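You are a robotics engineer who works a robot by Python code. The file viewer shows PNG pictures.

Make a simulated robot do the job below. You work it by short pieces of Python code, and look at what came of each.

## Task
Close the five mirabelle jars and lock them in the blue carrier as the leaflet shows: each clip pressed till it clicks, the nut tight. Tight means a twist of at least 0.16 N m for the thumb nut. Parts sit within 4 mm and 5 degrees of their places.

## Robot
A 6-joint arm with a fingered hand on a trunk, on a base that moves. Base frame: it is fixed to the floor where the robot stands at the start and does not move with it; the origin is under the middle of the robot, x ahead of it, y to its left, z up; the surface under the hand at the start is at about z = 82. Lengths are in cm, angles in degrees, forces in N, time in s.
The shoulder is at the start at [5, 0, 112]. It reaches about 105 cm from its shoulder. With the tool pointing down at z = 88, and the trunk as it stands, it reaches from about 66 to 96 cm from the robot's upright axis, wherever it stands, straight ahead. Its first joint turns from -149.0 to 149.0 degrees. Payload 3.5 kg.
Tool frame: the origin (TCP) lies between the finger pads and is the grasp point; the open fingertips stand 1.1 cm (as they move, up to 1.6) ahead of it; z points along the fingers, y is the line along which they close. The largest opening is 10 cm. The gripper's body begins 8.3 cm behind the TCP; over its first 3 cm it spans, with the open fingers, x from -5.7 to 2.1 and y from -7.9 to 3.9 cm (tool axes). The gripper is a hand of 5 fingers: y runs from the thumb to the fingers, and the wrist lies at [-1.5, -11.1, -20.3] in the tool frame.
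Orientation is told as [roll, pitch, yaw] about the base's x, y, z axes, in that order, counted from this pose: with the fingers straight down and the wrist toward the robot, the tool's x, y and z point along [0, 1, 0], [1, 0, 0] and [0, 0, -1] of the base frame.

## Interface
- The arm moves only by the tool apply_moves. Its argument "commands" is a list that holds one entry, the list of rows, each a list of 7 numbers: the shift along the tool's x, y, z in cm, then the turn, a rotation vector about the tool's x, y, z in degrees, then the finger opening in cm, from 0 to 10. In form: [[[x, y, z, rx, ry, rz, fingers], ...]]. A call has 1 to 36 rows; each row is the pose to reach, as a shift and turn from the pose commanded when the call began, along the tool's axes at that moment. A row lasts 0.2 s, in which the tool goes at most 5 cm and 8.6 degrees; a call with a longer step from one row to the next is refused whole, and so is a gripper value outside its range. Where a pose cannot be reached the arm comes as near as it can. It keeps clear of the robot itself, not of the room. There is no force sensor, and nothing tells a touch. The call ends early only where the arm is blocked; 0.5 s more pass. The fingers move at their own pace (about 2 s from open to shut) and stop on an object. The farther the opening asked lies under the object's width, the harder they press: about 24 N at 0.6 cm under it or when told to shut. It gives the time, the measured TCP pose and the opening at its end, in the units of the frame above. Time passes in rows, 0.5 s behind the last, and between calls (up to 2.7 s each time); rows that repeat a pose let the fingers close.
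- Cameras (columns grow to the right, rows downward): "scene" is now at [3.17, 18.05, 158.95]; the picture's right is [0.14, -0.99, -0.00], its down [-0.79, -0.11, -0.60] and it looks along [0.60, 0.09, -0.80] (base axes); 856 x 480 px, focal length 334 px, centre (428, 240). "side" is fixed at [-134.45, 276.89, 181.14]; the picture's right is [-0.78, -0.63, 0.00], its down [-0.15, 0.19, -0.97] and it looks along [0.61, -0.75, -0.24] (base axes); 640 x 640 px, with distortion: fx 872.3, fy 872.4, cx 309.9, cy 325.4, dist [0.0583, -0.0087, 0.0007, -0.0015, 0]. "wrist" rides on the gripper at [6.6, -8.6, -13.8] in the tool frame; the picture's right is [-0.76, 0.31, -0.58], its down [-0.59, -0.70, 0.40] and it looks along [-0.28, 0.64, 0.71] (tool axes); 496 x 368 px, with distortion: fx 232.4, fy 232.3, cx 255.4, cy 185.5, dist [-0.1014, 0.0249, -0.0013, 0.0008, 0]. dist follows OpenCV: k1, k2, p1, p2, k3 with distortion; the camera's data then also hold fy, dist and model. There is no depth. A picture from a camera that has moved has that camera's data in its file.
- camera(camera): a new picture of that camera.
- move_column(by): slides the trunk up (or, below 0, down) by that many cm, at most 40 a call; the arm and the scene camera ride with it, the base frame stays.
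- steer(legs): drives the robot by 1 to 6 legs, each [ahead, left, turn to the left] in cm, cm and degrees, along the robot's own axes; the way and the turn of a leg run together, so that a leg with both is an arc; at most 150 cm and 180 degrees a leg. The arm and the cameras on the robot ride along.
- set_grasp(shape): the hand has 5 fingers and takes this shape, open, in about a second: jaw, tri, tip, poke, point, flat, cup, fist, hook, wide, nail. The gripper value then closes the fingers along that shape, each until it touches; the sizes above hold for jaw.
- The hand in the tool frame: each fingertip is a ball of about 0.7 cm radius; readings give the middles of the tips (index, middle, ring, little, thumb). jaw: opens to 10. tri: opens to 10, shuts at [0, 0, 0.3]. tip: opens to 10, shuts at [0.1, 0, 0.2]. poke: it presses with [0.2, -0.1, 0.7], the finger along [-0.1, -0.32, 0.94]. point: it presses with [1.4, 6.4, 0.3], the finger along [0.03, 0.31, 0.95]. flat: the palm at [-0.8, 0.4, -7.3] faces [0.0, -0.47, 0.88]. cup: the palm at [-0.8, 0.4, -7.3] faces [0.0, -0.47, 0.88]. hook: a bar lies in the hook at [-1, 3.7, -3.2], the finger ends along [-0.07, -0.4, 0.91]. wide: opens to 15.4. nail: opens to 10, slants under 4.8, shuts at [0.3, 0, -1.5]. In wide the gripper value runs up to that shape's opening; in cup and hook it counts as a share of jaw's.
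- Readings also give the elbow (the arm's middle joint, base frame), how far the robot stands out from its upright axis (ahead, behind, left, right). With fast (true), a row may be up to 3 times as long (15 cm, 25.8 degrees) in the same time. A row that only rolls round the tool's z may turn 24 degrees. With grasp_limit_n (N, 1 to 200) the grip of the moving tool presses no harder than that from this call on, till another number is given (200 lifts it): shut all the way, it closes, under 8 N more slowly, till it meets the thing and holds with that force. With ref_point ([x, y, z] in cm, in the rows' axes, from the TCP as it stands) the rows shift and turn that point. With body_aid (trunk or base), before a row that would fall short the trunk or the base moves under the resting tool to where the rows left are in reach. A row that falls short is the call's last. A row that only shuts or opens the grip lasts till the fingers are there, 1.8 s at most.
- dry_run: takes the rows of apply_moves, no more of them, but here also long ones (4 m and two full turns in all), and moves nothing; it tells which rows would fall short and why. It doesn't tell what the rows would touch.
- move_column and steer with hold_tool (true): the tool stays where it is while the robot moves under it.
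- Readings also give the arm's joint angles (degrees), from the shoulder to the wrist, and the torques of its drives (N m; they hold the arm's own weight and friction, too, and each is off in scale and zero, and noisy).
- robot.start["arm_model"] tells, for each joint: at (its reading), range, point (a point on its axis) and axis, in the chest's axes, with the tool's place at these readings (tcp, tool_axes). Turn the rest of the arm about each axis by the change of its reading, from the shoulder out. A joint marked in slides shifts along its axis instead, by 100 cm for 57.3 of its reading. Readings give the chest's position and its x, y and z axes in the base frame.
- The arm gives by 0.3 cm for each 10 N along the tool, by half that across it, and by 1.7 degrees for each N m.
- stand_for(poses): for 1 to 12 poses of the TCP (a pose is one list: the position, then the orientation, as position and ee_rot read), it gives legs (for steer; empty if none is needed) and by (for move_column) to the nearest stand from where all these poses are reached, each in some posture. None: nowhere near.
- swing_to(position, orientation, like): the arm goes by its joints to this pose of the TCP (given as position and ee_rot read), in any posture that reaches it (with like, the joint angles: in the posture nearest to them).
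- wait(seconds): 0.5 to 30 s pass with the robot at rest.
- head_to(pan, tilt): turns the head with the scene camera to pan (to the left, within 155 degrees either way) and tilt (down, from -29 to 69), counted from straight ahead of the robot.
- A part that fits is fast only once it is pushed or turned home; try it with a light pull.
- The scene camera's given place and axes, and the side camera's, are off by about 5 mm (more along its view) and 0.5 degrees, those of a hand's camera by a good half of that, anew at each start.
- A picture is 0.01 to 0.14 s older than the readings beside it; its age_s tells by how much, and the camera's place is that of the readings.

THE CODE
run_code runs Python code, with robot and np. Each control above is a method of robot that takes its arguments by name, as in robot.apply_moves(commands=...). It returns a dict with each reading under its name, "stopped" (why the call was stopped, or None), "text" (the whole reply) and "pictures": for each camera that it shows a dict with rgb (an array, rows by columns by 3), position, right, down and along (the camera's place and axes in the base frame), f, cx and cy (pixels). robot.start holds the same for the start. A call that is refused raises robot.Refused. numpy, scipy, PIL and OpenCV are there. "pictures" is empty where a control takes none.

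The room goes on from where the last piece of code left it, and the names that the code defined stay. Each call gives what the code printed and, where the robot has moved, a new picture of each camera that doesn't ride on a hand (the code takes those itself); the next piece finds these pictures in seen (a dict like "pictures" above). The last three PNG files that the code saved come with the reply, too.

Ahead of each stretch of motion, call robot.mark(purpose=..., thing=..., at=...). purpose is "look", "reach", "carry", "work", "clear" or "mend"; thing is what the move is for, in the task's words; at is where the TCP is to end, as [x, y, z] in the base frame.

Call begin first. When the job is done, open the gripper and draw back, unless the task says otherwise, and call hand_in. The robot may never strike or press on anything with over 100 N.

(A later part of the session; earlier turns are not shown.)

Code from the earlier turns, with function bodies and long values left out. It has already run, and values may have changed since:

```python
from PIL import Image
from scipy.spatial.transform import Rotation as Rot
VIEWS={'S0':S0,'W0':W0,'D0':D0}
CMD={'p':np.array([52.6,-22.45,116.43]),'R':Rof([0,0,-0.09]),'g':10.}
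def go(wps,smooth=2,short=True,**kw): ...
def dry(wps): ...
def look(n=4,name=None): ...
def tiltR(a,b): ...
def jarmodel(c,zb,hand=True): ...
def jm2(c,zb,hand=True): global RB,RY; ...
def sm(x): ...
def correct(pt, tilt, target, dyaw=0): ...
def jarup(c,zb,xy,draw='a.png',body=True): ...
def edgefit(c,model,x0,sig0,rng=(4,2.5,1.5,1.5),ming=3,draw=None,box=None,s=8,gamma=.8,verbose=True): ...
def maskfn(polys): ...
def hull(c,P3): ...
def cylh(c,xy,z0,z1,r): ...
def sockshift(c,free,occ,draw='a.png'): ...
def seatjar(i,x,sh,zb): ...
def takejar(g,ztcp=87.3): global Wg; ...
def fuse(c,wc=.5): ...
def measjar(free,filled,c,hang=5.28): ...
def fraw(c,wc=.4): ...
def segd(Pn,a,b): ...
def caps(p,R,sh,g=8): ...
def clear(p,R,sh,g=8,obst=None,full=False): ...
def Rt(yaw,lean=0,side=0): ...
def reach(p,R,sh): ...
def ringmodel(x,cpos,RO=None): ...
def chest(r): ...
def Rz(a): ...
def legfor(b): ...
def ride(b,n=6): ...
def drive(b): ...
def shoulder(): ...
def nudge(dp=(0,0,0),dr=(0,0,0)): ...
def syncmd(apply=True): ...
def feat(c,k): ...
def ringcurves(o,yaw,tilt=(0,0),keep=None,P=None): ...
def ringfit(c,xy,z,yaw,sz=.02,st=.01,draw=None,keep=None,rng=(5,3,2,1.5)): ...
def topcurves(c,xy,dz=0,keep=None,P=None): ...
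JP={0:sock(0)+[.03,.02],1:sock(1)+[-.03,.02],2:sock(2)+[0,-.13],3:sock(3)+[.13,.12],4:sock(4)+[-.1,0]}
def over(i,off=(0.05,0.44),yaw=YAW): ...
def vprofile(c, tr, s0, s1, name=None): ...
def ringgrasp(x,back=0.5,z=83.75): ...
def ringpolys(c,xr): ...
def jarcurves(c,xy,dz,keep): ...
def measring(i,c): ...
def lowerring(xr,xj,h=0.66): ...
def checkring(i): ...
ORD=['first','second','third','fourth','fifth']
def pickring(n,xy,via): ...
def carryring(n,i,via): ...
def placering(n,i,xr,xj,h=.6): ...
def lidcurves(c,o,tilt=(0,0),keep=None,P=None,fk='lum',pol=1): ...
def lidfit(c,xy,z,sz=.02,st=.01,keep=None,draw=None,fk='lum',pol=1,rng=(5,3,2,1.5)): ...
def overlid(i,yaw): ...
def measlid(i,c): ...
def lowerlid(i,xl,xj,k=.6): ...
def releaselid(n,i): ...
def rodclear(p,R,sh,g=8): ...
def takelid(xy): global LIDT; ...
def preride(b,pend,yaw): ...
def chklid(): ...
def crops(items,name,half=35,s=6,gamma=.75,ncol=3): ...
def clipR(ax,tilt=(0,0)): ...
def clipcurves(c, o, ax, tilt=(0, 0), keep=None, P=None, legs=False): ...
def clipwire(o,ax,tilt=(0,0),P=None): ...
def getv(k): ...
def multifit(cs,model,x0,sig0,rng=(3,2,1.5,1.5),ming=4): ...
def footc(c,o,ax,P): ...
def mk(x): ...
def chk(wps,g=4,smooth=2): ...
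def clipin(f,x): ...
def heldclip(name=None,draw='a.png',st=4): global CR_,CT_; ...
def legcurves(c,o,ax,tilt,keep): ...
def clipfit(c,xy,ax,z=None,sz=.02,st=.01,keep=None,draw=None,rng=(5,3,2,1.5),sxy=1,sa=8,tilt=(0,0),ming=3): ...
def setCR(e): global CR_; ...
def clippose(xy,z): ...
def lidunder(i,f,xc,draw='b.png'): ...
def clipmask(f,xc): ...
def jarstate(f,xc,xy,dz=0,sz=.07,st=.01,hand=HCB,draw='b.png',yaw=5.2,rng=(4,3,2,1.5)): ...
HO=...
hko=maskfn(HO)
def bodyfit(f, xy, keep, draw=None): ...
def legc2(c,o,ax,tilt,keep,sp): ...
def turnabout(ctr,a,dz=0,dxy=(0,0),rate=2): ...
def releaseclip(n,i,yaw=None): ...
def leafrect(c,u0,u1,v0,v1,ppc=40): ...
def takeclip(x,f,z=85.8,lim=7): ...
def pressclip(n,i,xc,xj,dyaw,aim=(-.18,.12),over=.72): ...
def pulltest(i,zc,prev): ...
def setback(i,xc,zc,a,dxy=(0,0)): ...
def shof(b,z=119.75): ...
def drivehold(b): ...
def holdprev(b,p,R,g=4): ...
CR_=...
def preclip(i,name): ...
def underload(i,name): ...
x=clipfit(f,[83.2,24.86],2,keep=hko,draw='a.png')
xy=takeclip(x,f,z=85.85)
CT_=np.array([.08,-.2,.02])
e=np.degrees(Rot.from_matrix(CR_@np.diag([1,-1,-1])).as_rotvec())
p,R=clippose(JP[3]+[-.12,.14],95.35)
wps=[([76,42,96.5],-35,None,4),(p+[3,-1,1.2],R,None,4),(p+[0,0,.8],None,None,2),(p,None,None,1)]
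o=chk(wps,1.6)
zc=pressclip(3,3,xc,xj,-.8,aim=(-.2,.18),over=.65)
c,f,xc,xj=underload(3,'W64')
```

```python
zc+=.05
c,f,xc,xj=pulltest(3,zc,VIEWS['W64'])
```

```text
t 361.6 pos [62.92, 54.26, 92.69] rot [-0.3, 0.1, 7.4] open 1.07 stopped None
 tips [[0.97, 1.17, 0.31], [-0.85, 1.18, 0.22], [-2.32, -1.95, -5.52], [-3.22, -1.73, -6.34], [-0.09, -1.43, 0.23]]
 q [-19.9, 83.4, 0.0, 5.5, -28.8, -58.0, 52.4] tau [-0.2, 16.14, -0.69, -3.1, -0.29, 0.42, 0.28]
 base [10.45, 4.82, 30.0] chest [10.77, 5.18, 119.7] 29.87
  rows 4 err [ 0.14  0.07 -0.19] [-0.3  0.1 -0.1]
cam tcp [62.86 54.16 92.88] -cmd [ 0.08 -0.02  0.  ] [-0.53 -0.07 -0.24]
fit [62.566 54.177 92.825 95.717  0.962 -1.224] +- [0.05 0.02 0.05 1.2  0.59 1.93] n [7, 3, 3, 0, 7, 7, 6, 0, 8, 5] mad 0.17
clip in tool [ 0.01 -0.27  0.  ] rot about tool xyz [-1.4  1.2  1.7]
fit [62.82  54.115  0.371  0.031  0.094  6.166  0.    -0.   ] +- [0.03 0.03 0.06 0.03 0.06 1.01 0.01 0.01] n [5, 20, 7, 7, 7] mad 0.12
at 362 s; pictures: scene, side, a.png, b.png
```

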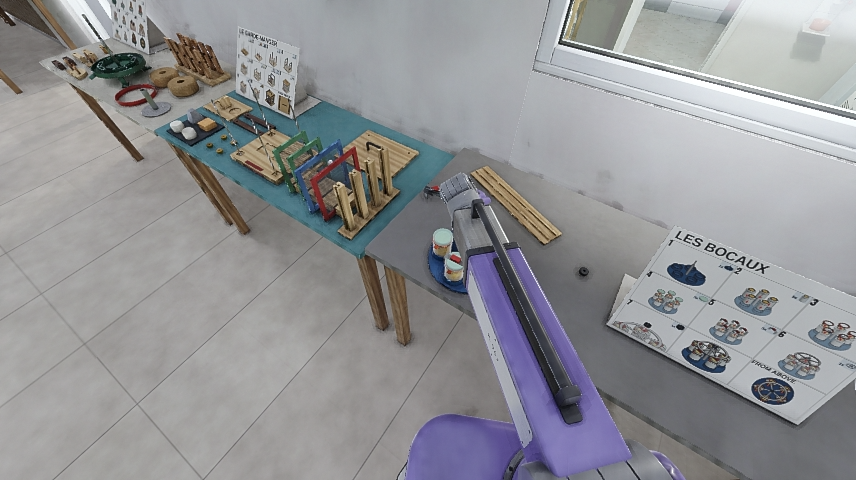

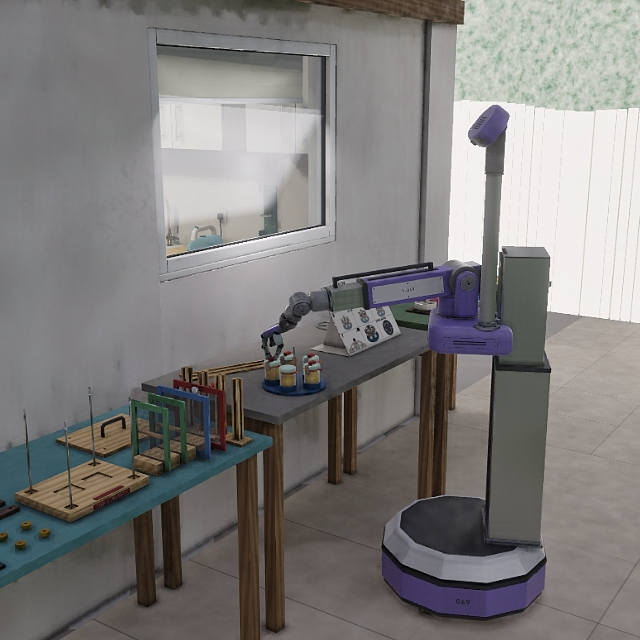

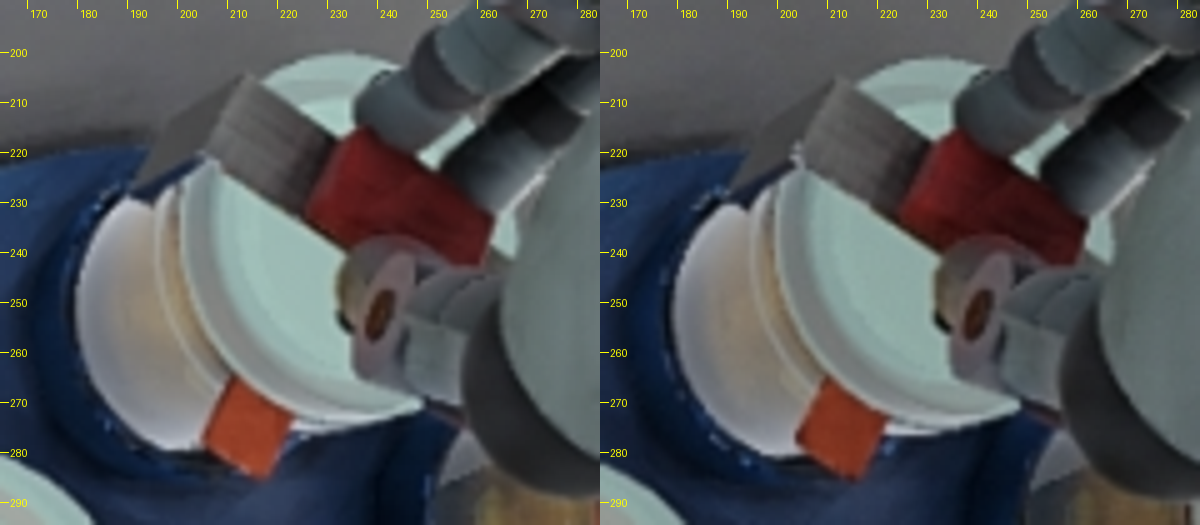

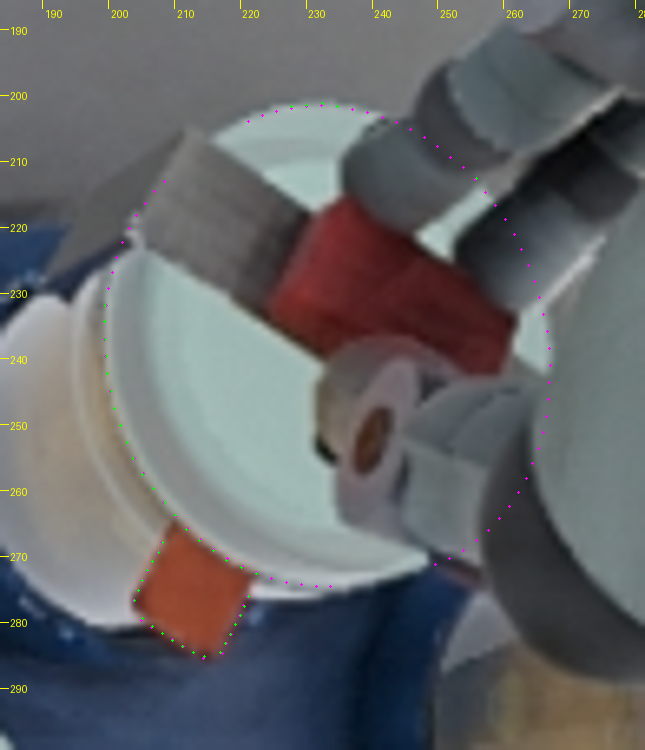

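```python
c,f,xc,xj=setback(3,xc,zc,-2.0,(.08,-.12))
```

```text
t 362.7 pos [62.88, 54.06, 92.52] rot [-0.2, 0.2, 5.6] open 1.17 stopped None
 tips [[0.8, 1.23, 0.31], [-0.9, 1.17, 0.41], [-2.32, -1.95, -5.52], [-3.22, -1.73, -6.34], [0.05, -1.45, 0.25]]
 q [-20.1, 83.2, 0.0, 5.6, -29.5, -58.8, 54.4] tau [-0.6, 13.41, -0.56, -1.6, 0.06, 0.26, 0.23]
 base [10.45, 4.81, 30.0] chest [10.74, 5.14, 119.72] 29.86
  rows 3 err [0.02 0.   0.11] [-0.2  0.2  0.1]
cam tcp [62.69 54.04 92.56] -cmd [-0.17 -0.02  0.14] [-0.3   0.15 -0.05]
fit [62.547 54.029 92.459 91.69   2.405 -0.429] +- [0.06 0.02 0.05 1.24 0.61 1.74] n [7, 3, 3, 0, 7, 7, 6, 0, 8, 4] mad 0.15
clip in tool [ 0.   -0.28  0.02] rot about tool xyz [-0.7  2.6  3.8]
fit [62.782 53.988  0.011  0.032  0.101  1.751  0.    -0.   ] +- [0.03 0.03 0.07 0.03 0.06 1.05 0.01 0.01] n [3, 17, 7, 7, 7] mad 0.12
at 363 s; pictures: scene, side, b.png
```

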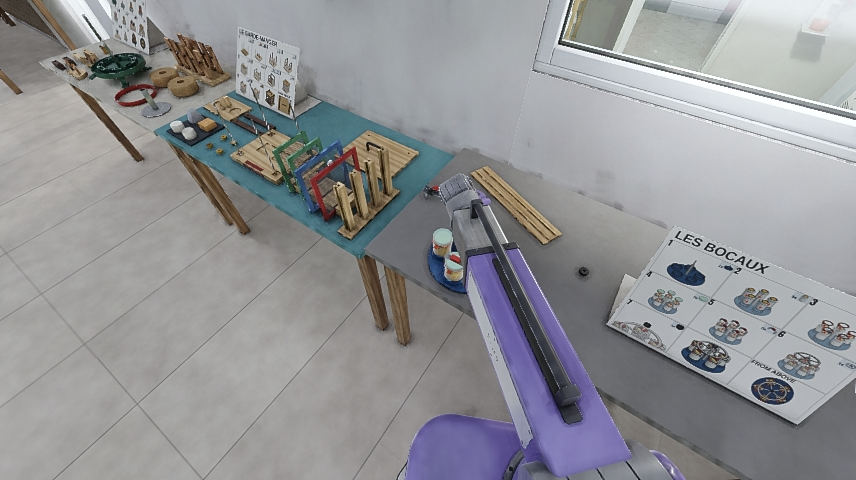

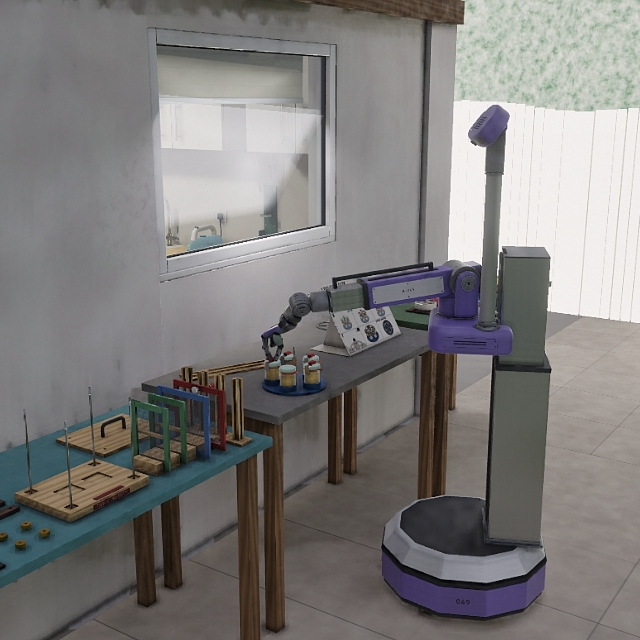

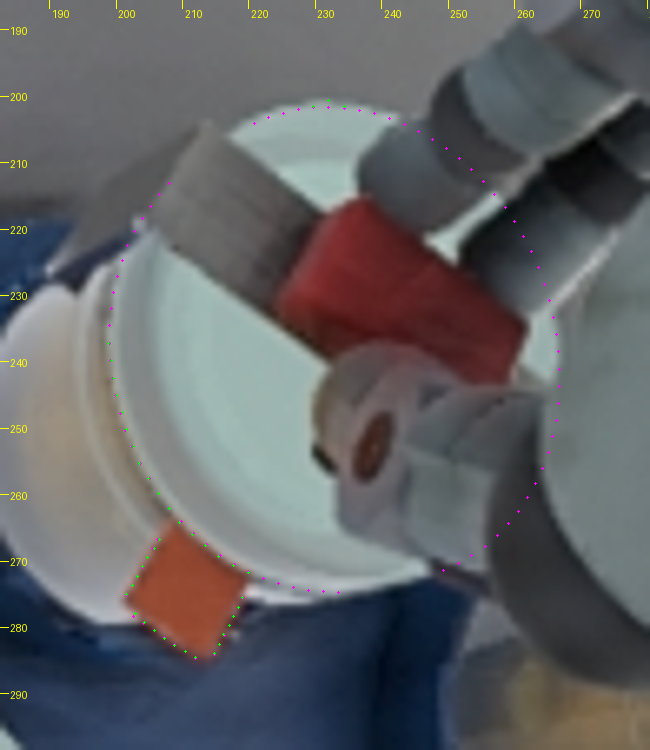

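```python
c,f,xc,xj=releaseclip(3,3)
x4c=jarstate(f,xc,JP[4],hand=HO,draw=None)
Image.fromarray(c['rgb']).resize((992,736),Image.BICUBIC).save('c.png')
wps=[([65,59,95.8],18,4,3),([71,70,92.5],50,None,3.2),([72.9,73.5,89.5],58.5,None,2.6),([72.9,73.5,88.4],None,None,1.5)]
o=chk(wps); dry(wps)
```

```text
t 364.6 pos [62.83, 54.05, 92.42] rot [-0.3, 0.2, 5.6] open 3.54 stopped None
  rows 1 err [-0.03 -0.01  0.01] [-0.3  0.2  0.1]
t 365.6 pos [62.91, 54.18, 95.18] rot [-0.3, 0.2, 5.6] open 3.54 stopped None
  rows 3 err [ 0.05  0.12 -0.02] [-0.3  0.2  0.1]
cam tcp [62.78 54.27 95.26] -cmd [-0.08  0.21  0.06] [-0.33  0.14 -0.  ]
fit [62.609 54.032 92.421 93.755  2.325 -1.364] +- [0.05 0.03 0.08 0.57 0.67 1.39] n [7, 5, 8, 12, 7, 7, 10, 0, 8, 3] mad 0.15
fit [62.732 54.059  0.061  0.033  0.1    2.381 -0.    -0.   ] +- [0.03 0.02 0.05 0.03 0.06 1.01 0.01 0.01] n [24, 18, 7, 7, 7] mad 0.14
JP [62.839 53.982]
fit [53.966 55.978 -0.068 -0.     0.1    5.2   -0.     0.   ] +- [0.01 0.01 0.04 0.06 0.06 5.   0.01 0.01] n [27, 14, 0, 0, 0] mad 0.14
rows 11 leaf (np.float64(29.3), 'wall_palm') rod (np.float64(4.4), 'thumb') L 58.0 77.8 q5 60.0
11 every row is in reach
fingertips at the last pose, as now bent (base frame): [[73.5, 76.1, 88.0], [75.0, 75.2, 88.0], [74.1, 70.8, 92.5], [74.9, 70.4, 93.3], [71.6, 71.3, 88.1]]
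at 366 s; pictures: scene, side, a.png, b.png, c.png
```

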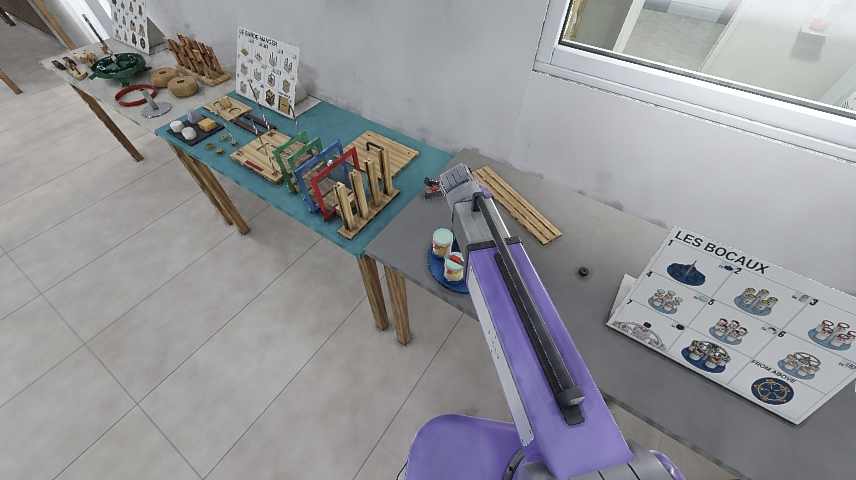

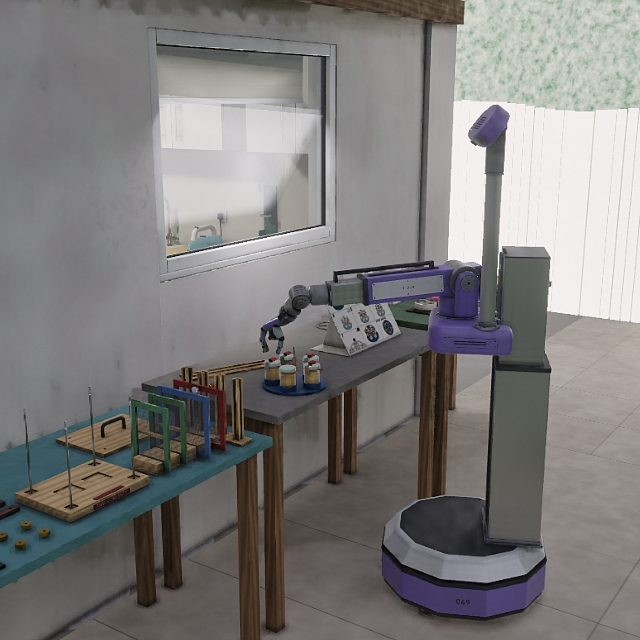

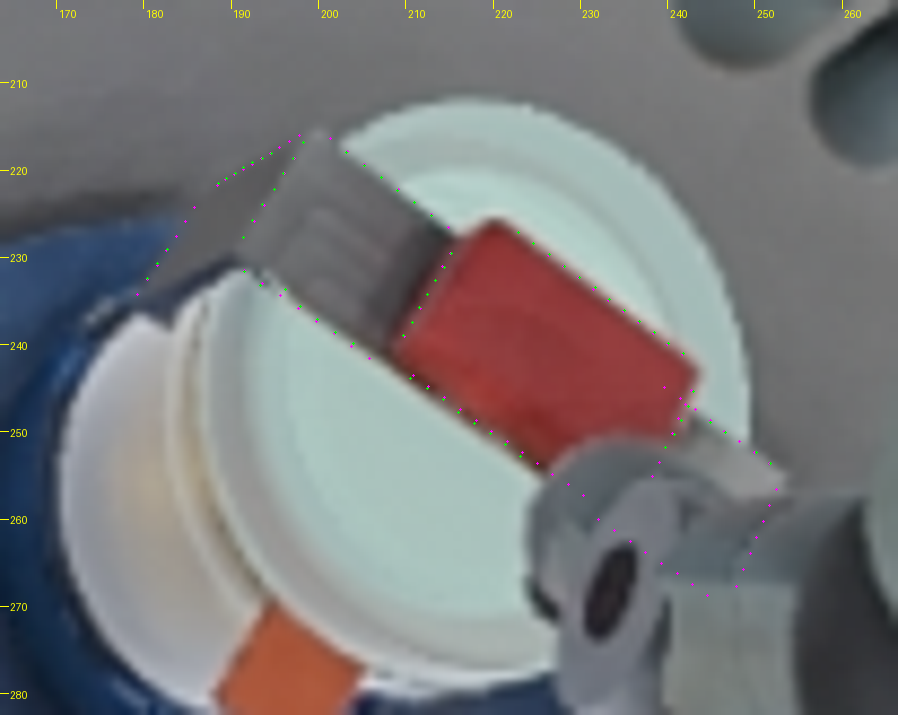

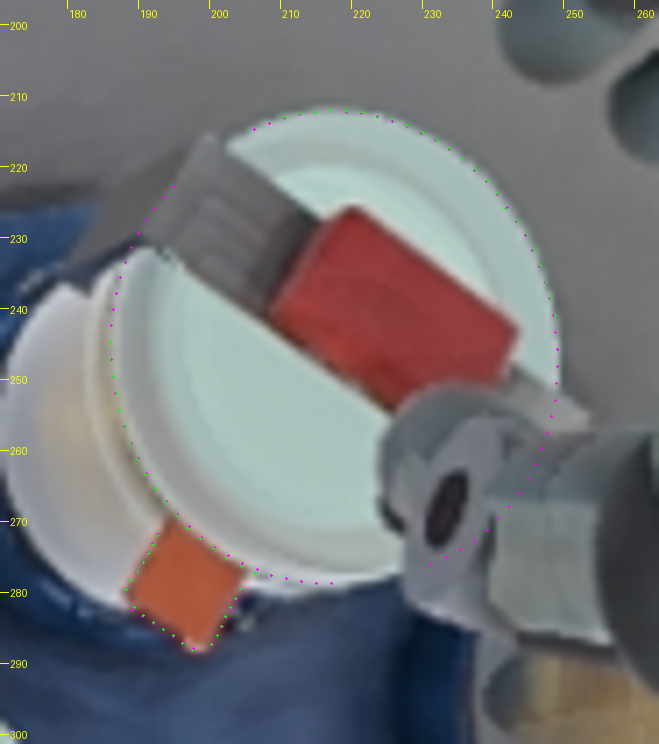

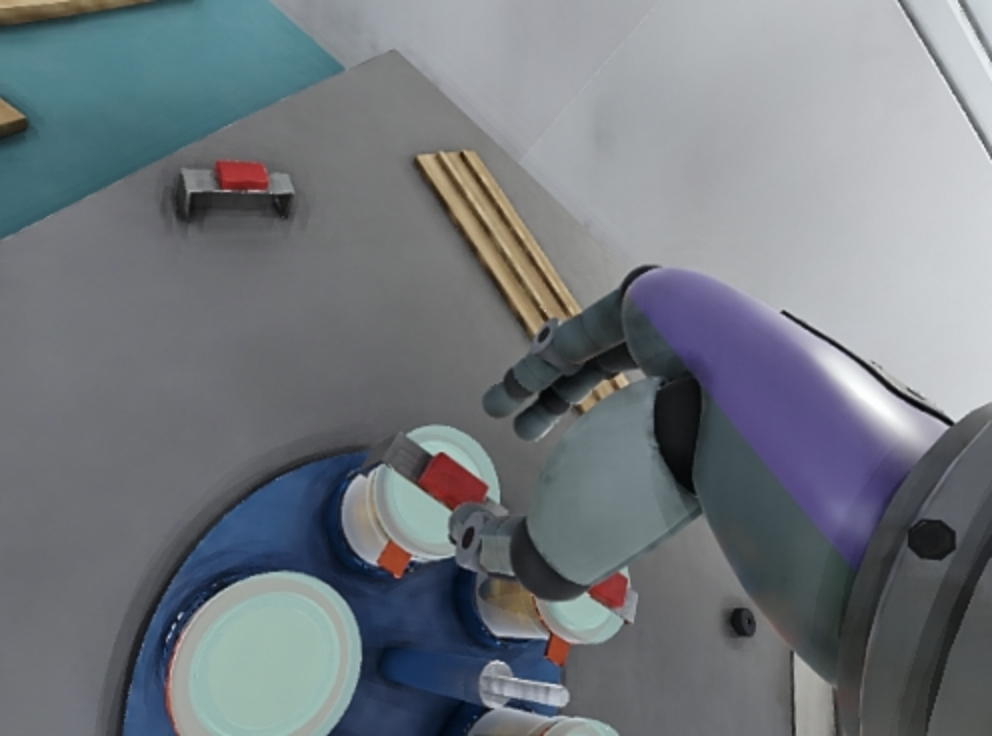

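```python
robot.mark(purpose='reach',thing='fifth clip',at=[72.9,73.5,85.85])
r=go(wps,short=False)
c=look(4,'W65'); f=fuse(c); x=clipfit(f,[72.9,73.5],-31.5,keep=hko,draw='a.png')
```

```text
t 368.2 pos [73.04, 73.49, 88.31] rot [-0.3, 0.0, 58.1] open 3.87 stopped None
 tips [[0.89, 2.65, 0.42], [-0.87, 2.72, 0.38], [-2.44, -1.7, -4.1], [-3.34, -1.61, -4.91], [-0.03, -2.77, 0.29]]
 q [-16.3, 81.9, 0.0, 17.1, 10.0, -45.8, -16.8] tau [0.02, 19.59, -0.76, -3.5, 0.62, 0.61, 0.26]
 base [10.45, 4.82, 30.0] chest [10.79, 5.19, 119.72] 29.87
  rows 11 err [ 0.14 -0.01 -0.09] [-0.2 -0.3 -0.4]
cam tcp [73.   73.43 88.4 ] -cmd [ 0.1  -0.07 -0.  ] [-0.13 -0.21 -0.22]
fit [ 72.894  73.49   85.835 -31.507   0.      0.   ] +- [0.02 0.01 0.02 0.39 0.01 0.01] n [7, 7, 12, 10, 12, 3, 7, 7, 7, 4] mad 0.16
at 368 s; pictures: scene, side, a.png
```

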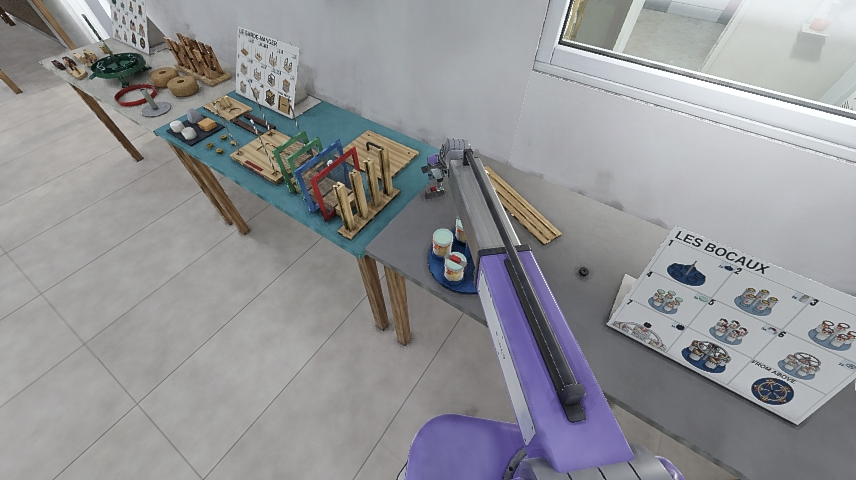

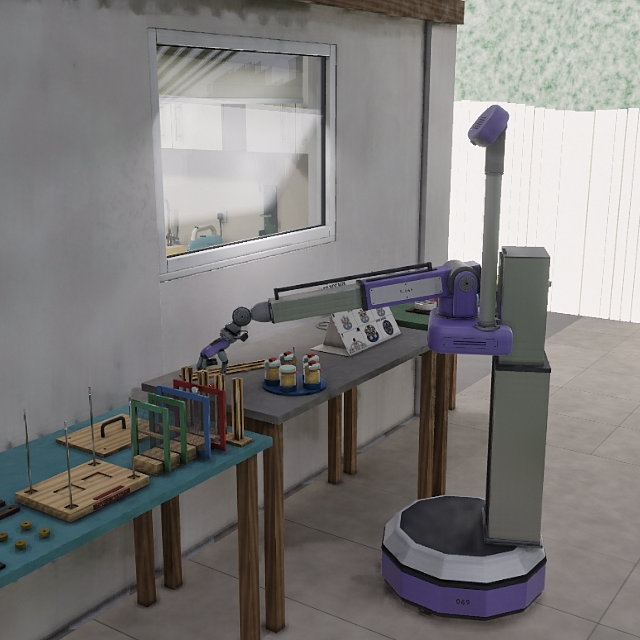

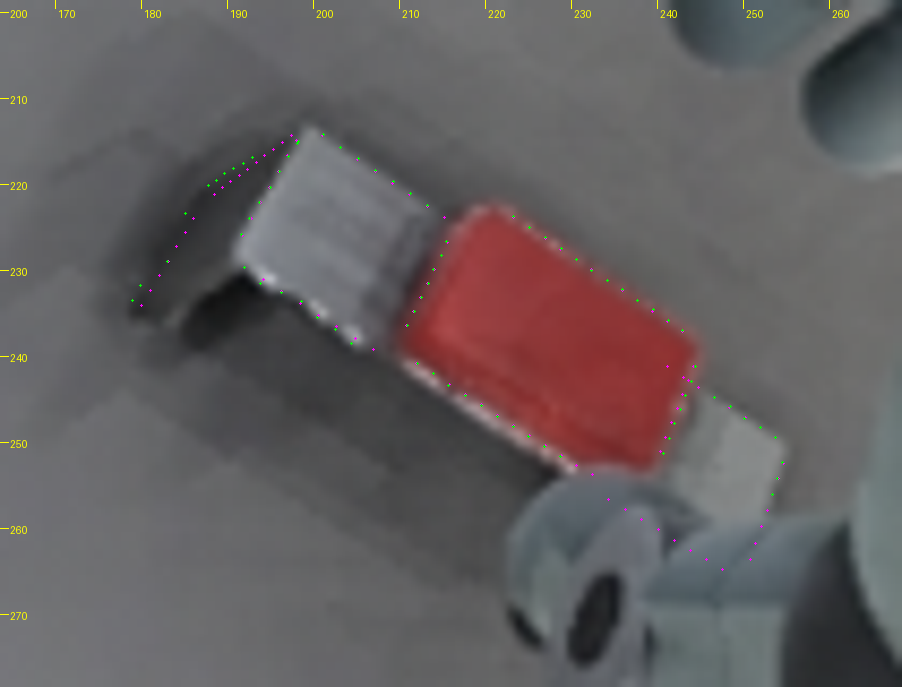

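```python
xy=takeclip(x,f,z=85.85)
setCR([0,0,0]); CT_=np.array([.08,-.2,.02])
robot.mark(purpose='carry',thing='fifth clip',at=[*JP[4],95.4])
r=go([([*xy,87.1],None,None,.6),([70.5,71.5,91],52,None,2.5)],smooth=1,short=False,grasp_limit_n=14)
c,f,xc=heldclip('W66',draw='c.png')
e=np.degrees(Rot.from_matrix(CR_@np.diag([1,-1,-1])).as_rotvec()); assert np.abs(e[:2]).max()<4.5 and abs(e[2])<8 and abs(CT_[0])<.35
setCR([0,0,e[2]-1]); p,R=clippose(JP[4]+[-.1,.14],95.35)
wps=[([62,65,96.6],28,None,3.6),(p+[1.3,2.3,1.2],R,None,3.6),(p+[0,0,.8],None,None,2),(p,None,None,1)]
o=chk(wps,1.6); assert o[0]>2 and o[1]>1 and o[2]>48.5
r=go(wps,short=False)
c,f,xc,xj=preclip(4,'W67')
```

```text
t 369.5 pos [73.08, 73.56, 85.93] rot [-0.2, -0.1, 58.1] open 3.35 stopped None
  rows 4 err [ 0.08 -0.03  0.08] [-0.  -0.2 -0.4]
[-0.09, 19.77, -1.03, -4.12, 0.6, 0.49, 0.25]
t 370.9 pos [73.09, 73.57, 85.96] rot [-0.3, -0.1, 58.1] open 1.58 stopped None
 tips [[0.95, 1.2, 0.25], [-0.91, 1.21, 0.38], [-2.44, -1.7, -4.1], [-3.35, -1.57, -4.87], [-0.01, -1.79, 0.32]]
 q [-16.3, 80.1, 0.0, 17.3, 10.3, -44.0, -17.1] tau [0.01, 18.59, -0.81, -3.87, 0.58, 0.49, 0.3]
 base [10.45, 4.82, 30.0] chest [10.79, 5.19, 119.72] 29.87
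  rows 1 err [ 0.09 -0.02  0.11] [-0.1 -0.3 -0.4]
t 372.4 pos [70.66, 71.47, 90.91] rot [-0.2, -0.2, 51.9] open 1.3 stopped None
 tips [[0.95, 1.08, 0.29], [-1.08, 0.99, 0.31], [-2.25, -1.95, -5.12], [-3.16, -1.74, -6.08], [-0.02, -1.48, 0.23]]
 q [-17.5, 83.5, 0.0, 14.9, 3.8, -46.4, -6.4] tau [-0.34, 18.47, -0.5, -2.54, 0.56, 0.45, 0.23]
 base [10.45, 4.82, 30.0] chest [10.78, 5.19, 119.72] 29.86
  rows 6 err [ 0.16 -0.03 -0.09] [ 0.  -0.3 -0.1]
cam tcp [70.56 71.39 91.01] -cmd [ 0.06 -0.11  0.01] [-0.08 -0.2  -0.13]
fit [ 70.297  71.263  90.95  140.827   3.22    4.497] +- [0.04 0.04 0.05 1.31 1.15 1.16] n [7, 3, 3, 0, 7, 7, 5, 0, 10, 7] mad 0.18
clip in tool [ 0.08 -0.32  0.03] rot about tool xyz [0.4 5.7 1.1]
Traceback (most recent call last):
  File "code164", line 7, in <module>
    e=np.degrees(Rot.from_matrix(CR_@np.diag([1,-1,-1])).as_rotvec()); assert np.abs(e[:2]).max()<4.5 and abs(e[2])<8 and abs(CT_[0])<.35
                                                                              ^^^^^^^^^^^^^^^^^^^^^^^^^^^^^^^^^^^^^^^^^^^^^^^^^^^^^^^^^^^
AssertionError
at 372 s; pictures: scene, side, c.png
```

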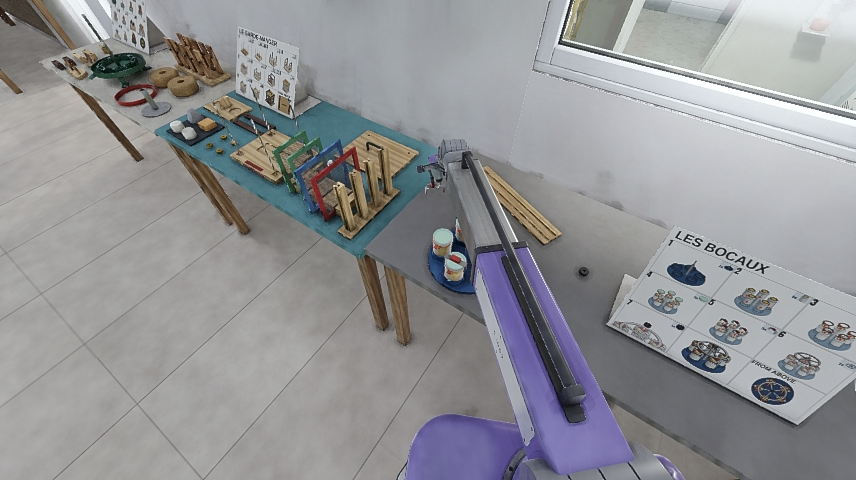

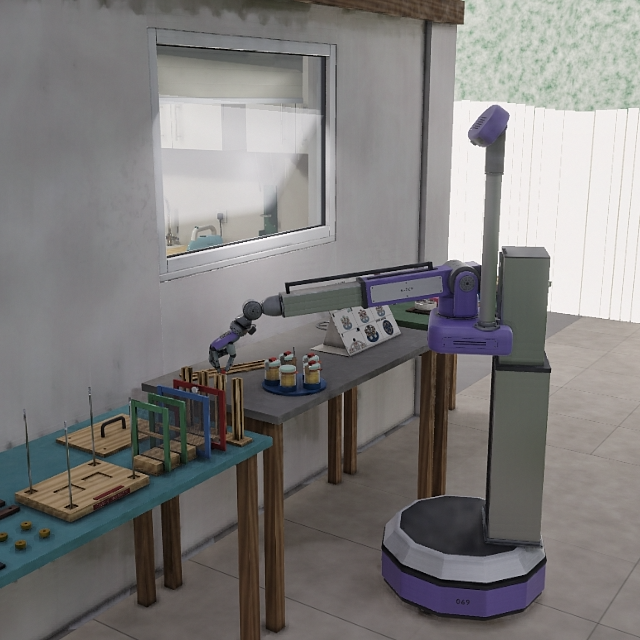

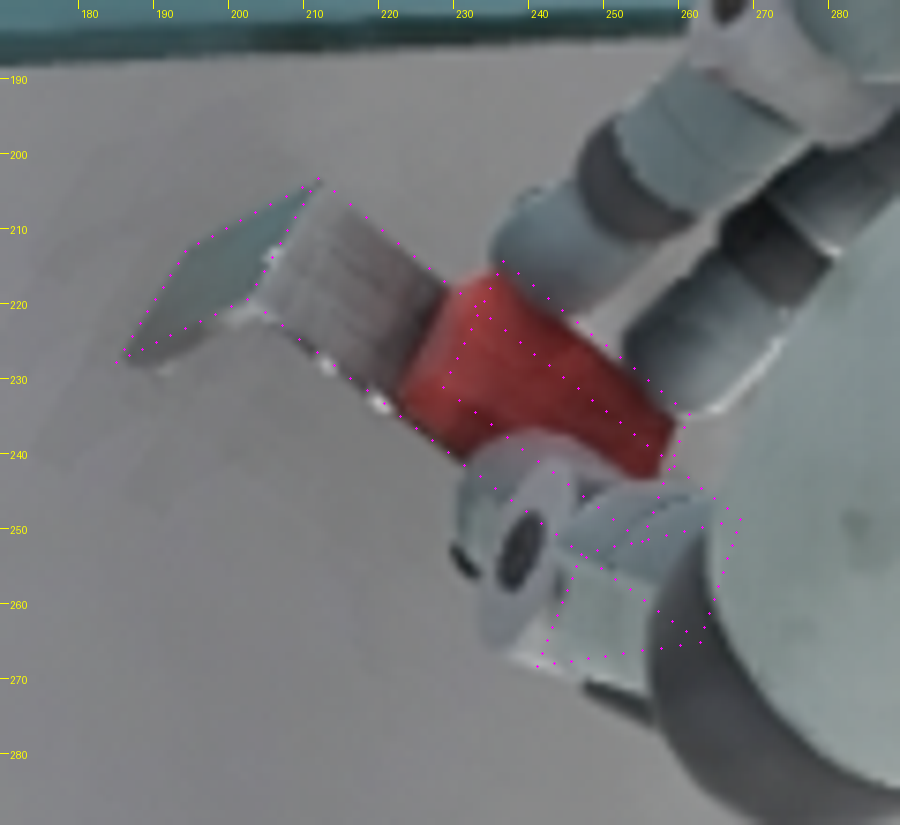

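```python
setCR([.8,3.3,1.0]); p,R=clippose(JP[4]+[-.1,.14],95.35)
wps=[([62,65,96.6],28,None,3.6),(p+[1.3,2.3,1.2],R,None,3.6),(p+[0,0,.8],None,None,2),(p,None,None,1)]
o=chk(wps,1.6); assert o[0]>2 and o[1]>1 and o[2]>48.5
r=go(wps,short=False,grasp_limit_n=13)
c,f,xc,xj=preclip(4,'W67')
```

```text
rows 11 leaf (np.float64(32.6), 'wall_palm') rod (np.float64(4.0), 'curl') L 54.7 73.1 q5 68.3
t 375.0 pos [54.11, 56.12, 95.09] rot [-3.5, -0.5, 5.4] open 1.26 stopped None
 tips [[0.75, 1.0, 0.28], [-0.89, 1.03, 0.39], [-2.34, -1.84, -5.5], [-3.14, -1.68, -6.27], [0.01, -1.6, 0.36]]
 q [-29.6, 85.6, 0.0, 3.9, -34.4, -67.7, 61.3] tau [-0.26, 12.76, -0.67, -1.08, -0.38, 0.06, 0.37]
 base [10.45, 4.82, 30.0] chest [10.73, 5.17, 119.72] 29.87
  rows 11 err [-0.03  0.03 -0.3 ] [-0.2  0.3  0. ]
cam tcp [54.14 56.17 95.33] -cmd [-0.    0.09 -0.05] [-0.36  0.12 -0.08]
fit [53.701 56.133 95.25  94.072  4.41  -1.29 ] +- [0.05 0.02 0.05 1.15 0.58 1.49] n [7, 2, 3, 1, 8, 7, 5, 0, 8, 7] mad 0.23
clip in tool [ 0.06 -0.43  0.03] rot about tool xyz [-1.   7.8  1.3]
fit [54.056 55.928  0.006 -0.138  0.083  5.129  0.    -0.   ] +- [0.03 0.03 0.07 0.03 0.06 1.01 0.01 0.01] n [5, 27, 7, 7, 7] mad 0.11
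pad-lid [-0.356  0.206] feet-lid [-0.27   0.498] JP [53.912 55.996]
at 375 s; pictures: scene, side, a.png, b.png
```

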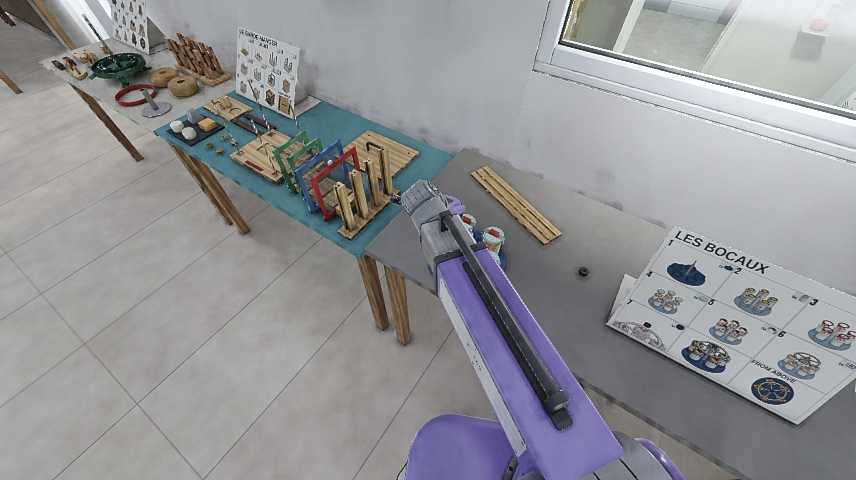

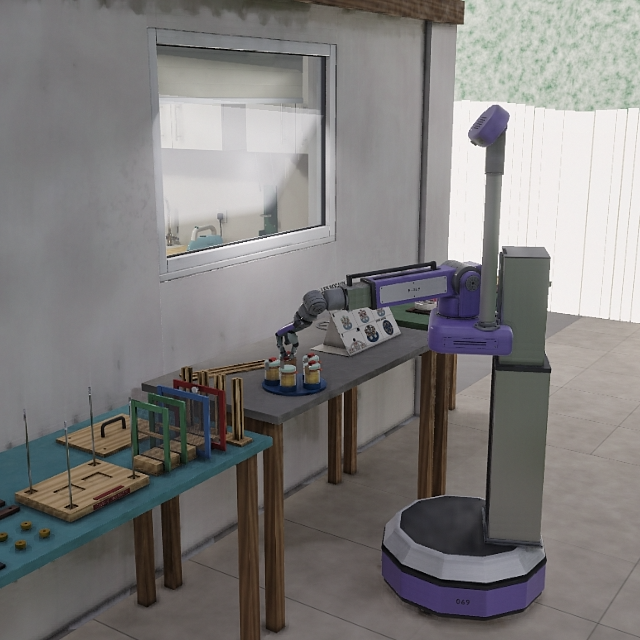

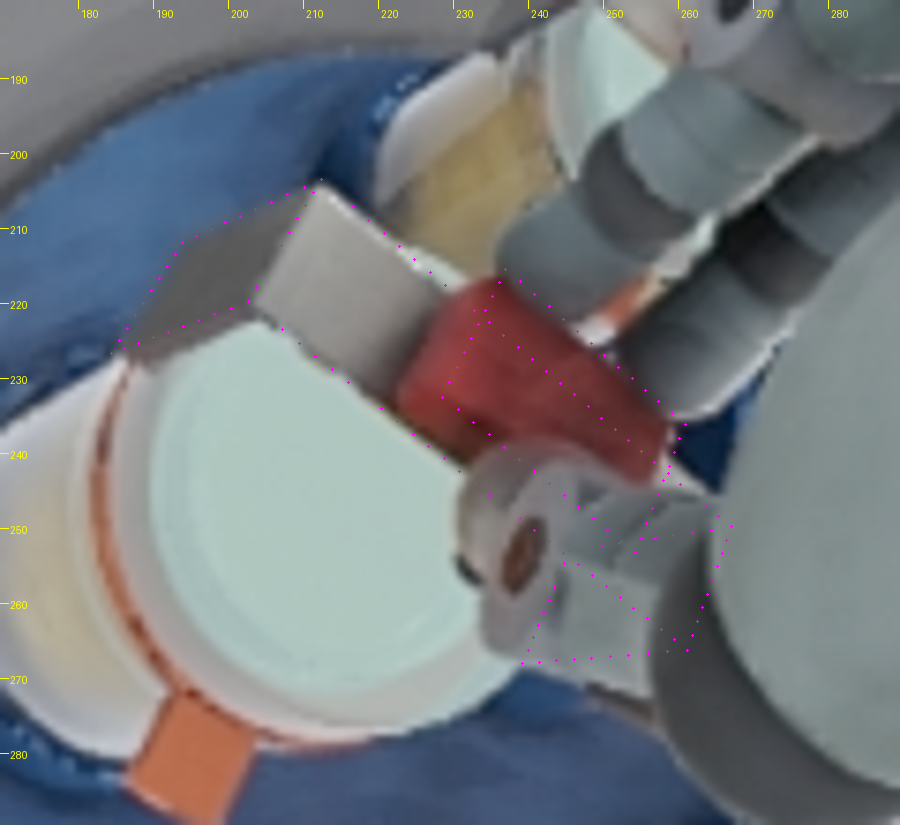

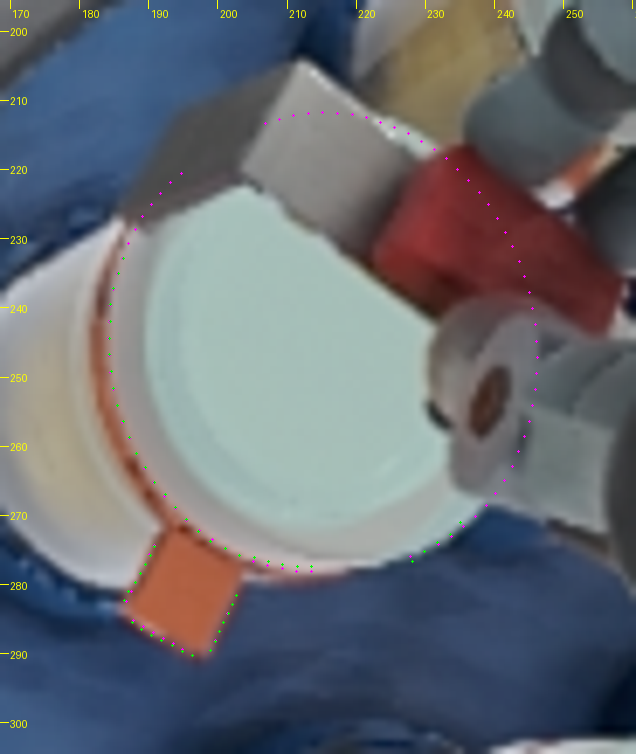

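```python
def pressclip(n,i,xc,xj,dyaw,aim=(-.18,.12),over=.72,dt=(0,0)):
    robot.mark(purpose='work',thing=ORD[n]+' clip',at=[*JP[i],92.3])
    Q=Rz(dyaw)@tiltR(*dt); d=np.r_[xj[:2]+aim-xc[:2],0]; ctr=np.r_[xc[:2],CMD['p'][2]]; p=ctr+Q@(CMD['p']-ctr)+d; R=Q@CMD['R']; zc=92.38+CT_[2]
    r=go([(p+[0,0,-.2],R,None,.4,2),([*p[:2],zc+.2],None,None,.5),([*p[:2],zc-over],None,None,.25)],smooth=1,short=False)
    return zc
zc=pressclip(4,4,xc,xj,0.2,aim=(-.24,.16),over=.75,dt=(-2,0))
c,f,xc,xj=underload(4,'W68')
```

```text
t 377.4 pos [54.15, 56.21, 92.48] rot [-5.2, -0.9, 5.3] open 1.36 stopped None
 tips [[0.75, 1.0, 0.28], [-0.86, 0.88, 0.36], [-2.34, -1.84, -5.5], [-3.14, -1.68, -6.27], [-0.04, -1.55, 0.21]]
 q [-29.9, 82.6, 0.0, 4.5, -36.2, -66.6, 62.8] tau [0.14, 3.9, -0.76, 1.72, 1.07, -0.35, 0.19]
 base [10.45, 4.81, 30.0] chest [10.65, 5.07, 119.79] 29.87
  rows 11 err [-0.11  0.17  0.82] [ 0.1 -0.3 -0.3]
cam tcp [54.15 56.07 92.43] -cmd [-0.11  0.03  0.76] [ 0.04 -0.32 -0.29]
fit [53.752 56.06  92.417 93.894  2.855  0.073] +- [0.06 0.03 0.06 1.37 0.87 1.81] n [7, 2, 3, 0, 7, 7, 7, 0, 6, 3] mad 0.23
clip in tool [-0.05 -0.4   0.04] rot about tool xyz [0.8 8.1 1.4]
fit [53.994 55.998  0.043 -0.145  0.081  5.767  0.    -0.   ] +- [0.03 0.03 0.06 0.03 0.06 1.02 0.01 0.01] n [7, 24, 7, 7, 7] mad 0.14
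at 377 s; pictures: scene, side, a.png, b.png
```

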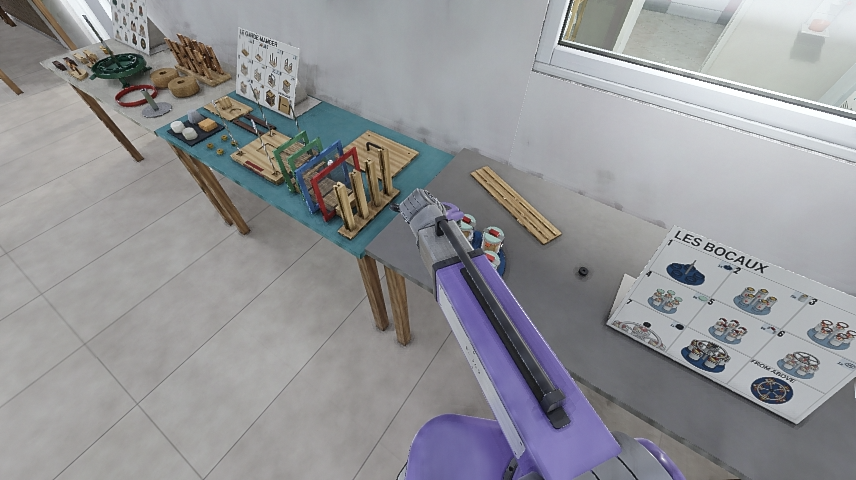

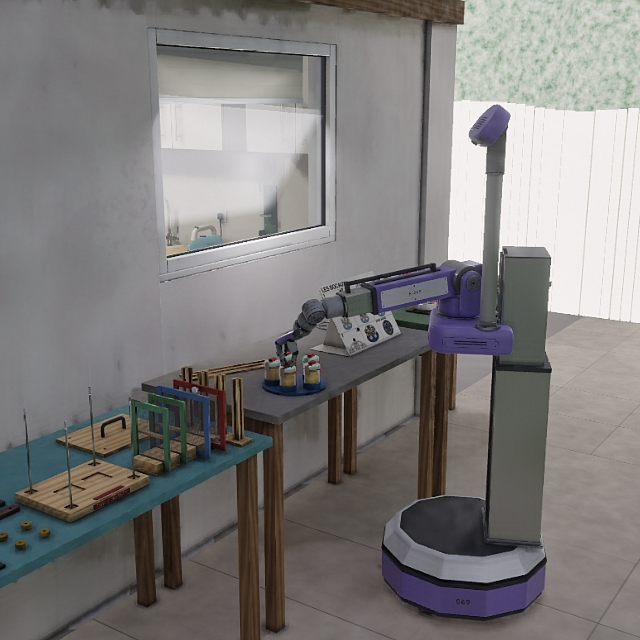

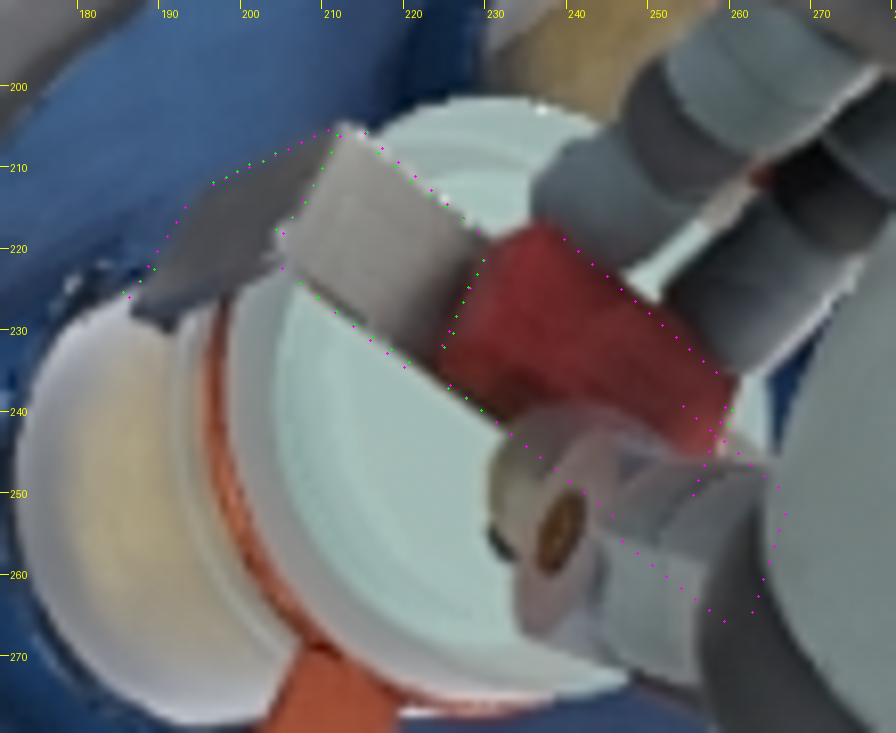

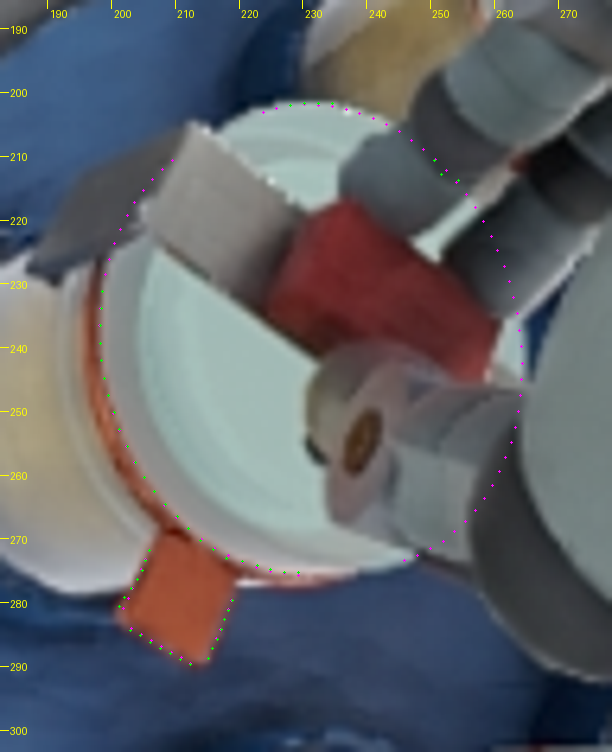

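```python
c,f,xc,xj=pulltest(4,zc,VIEWS['W68'])
```

```text
t 378.5 pos [54.25, 56.02, 92.9] rot [-5.3, -0.8, 5.3] open 1.26 stopped None
 tips [[0.75, 1.0, 0.28], [-0.91, 0.93, 0.41], [-2.34, -1.84, -5.5], [-3.14, -1.68, -6.27], [-0.01, -1.62, 0.2]]
 q [-29.9, 83.2, 0.0, 4.4, -35.9, -67.1, 62.3] tau [-0.42, 15.32, -0.78, -2.64, -0.67, 0.23, 0.26]
 base [10.45, 4.82, 30.0] chest [10.73, 5.27, 119.71] 29.86
  rows 4 err [-0.01 -0.02 -0.01] [ 0.  -0.2 -0.3]
cam tcp [54.19 56.09 92.85] -cmd [-0.06  0.04 -0.07] [-0.02 -0.22 -0.37]
fit [53.833 56.067 92.853 94.289  4.035  2.104] +- [0.05 0.02 0.06 0.96 0.81 1.82] n [7, 2, 3, 6, 6, 7, 7, 0, 6, 3] mad 0.24
clip in tool [ 0.06 -0.4   0.03] rot about tool xyz [2.6 9.5 1. ]
fit [54.101 55.991  0.39  -0.14   0.081  4.209  0.    -0.   ] +- [0.03 0.03 0.06 0.03 0.06 1.01 0.01 0.01] n [4, 24, 7, 7, 7] mad 0.17
at 379 s; pictures: scene, side, a.png, b.png
```

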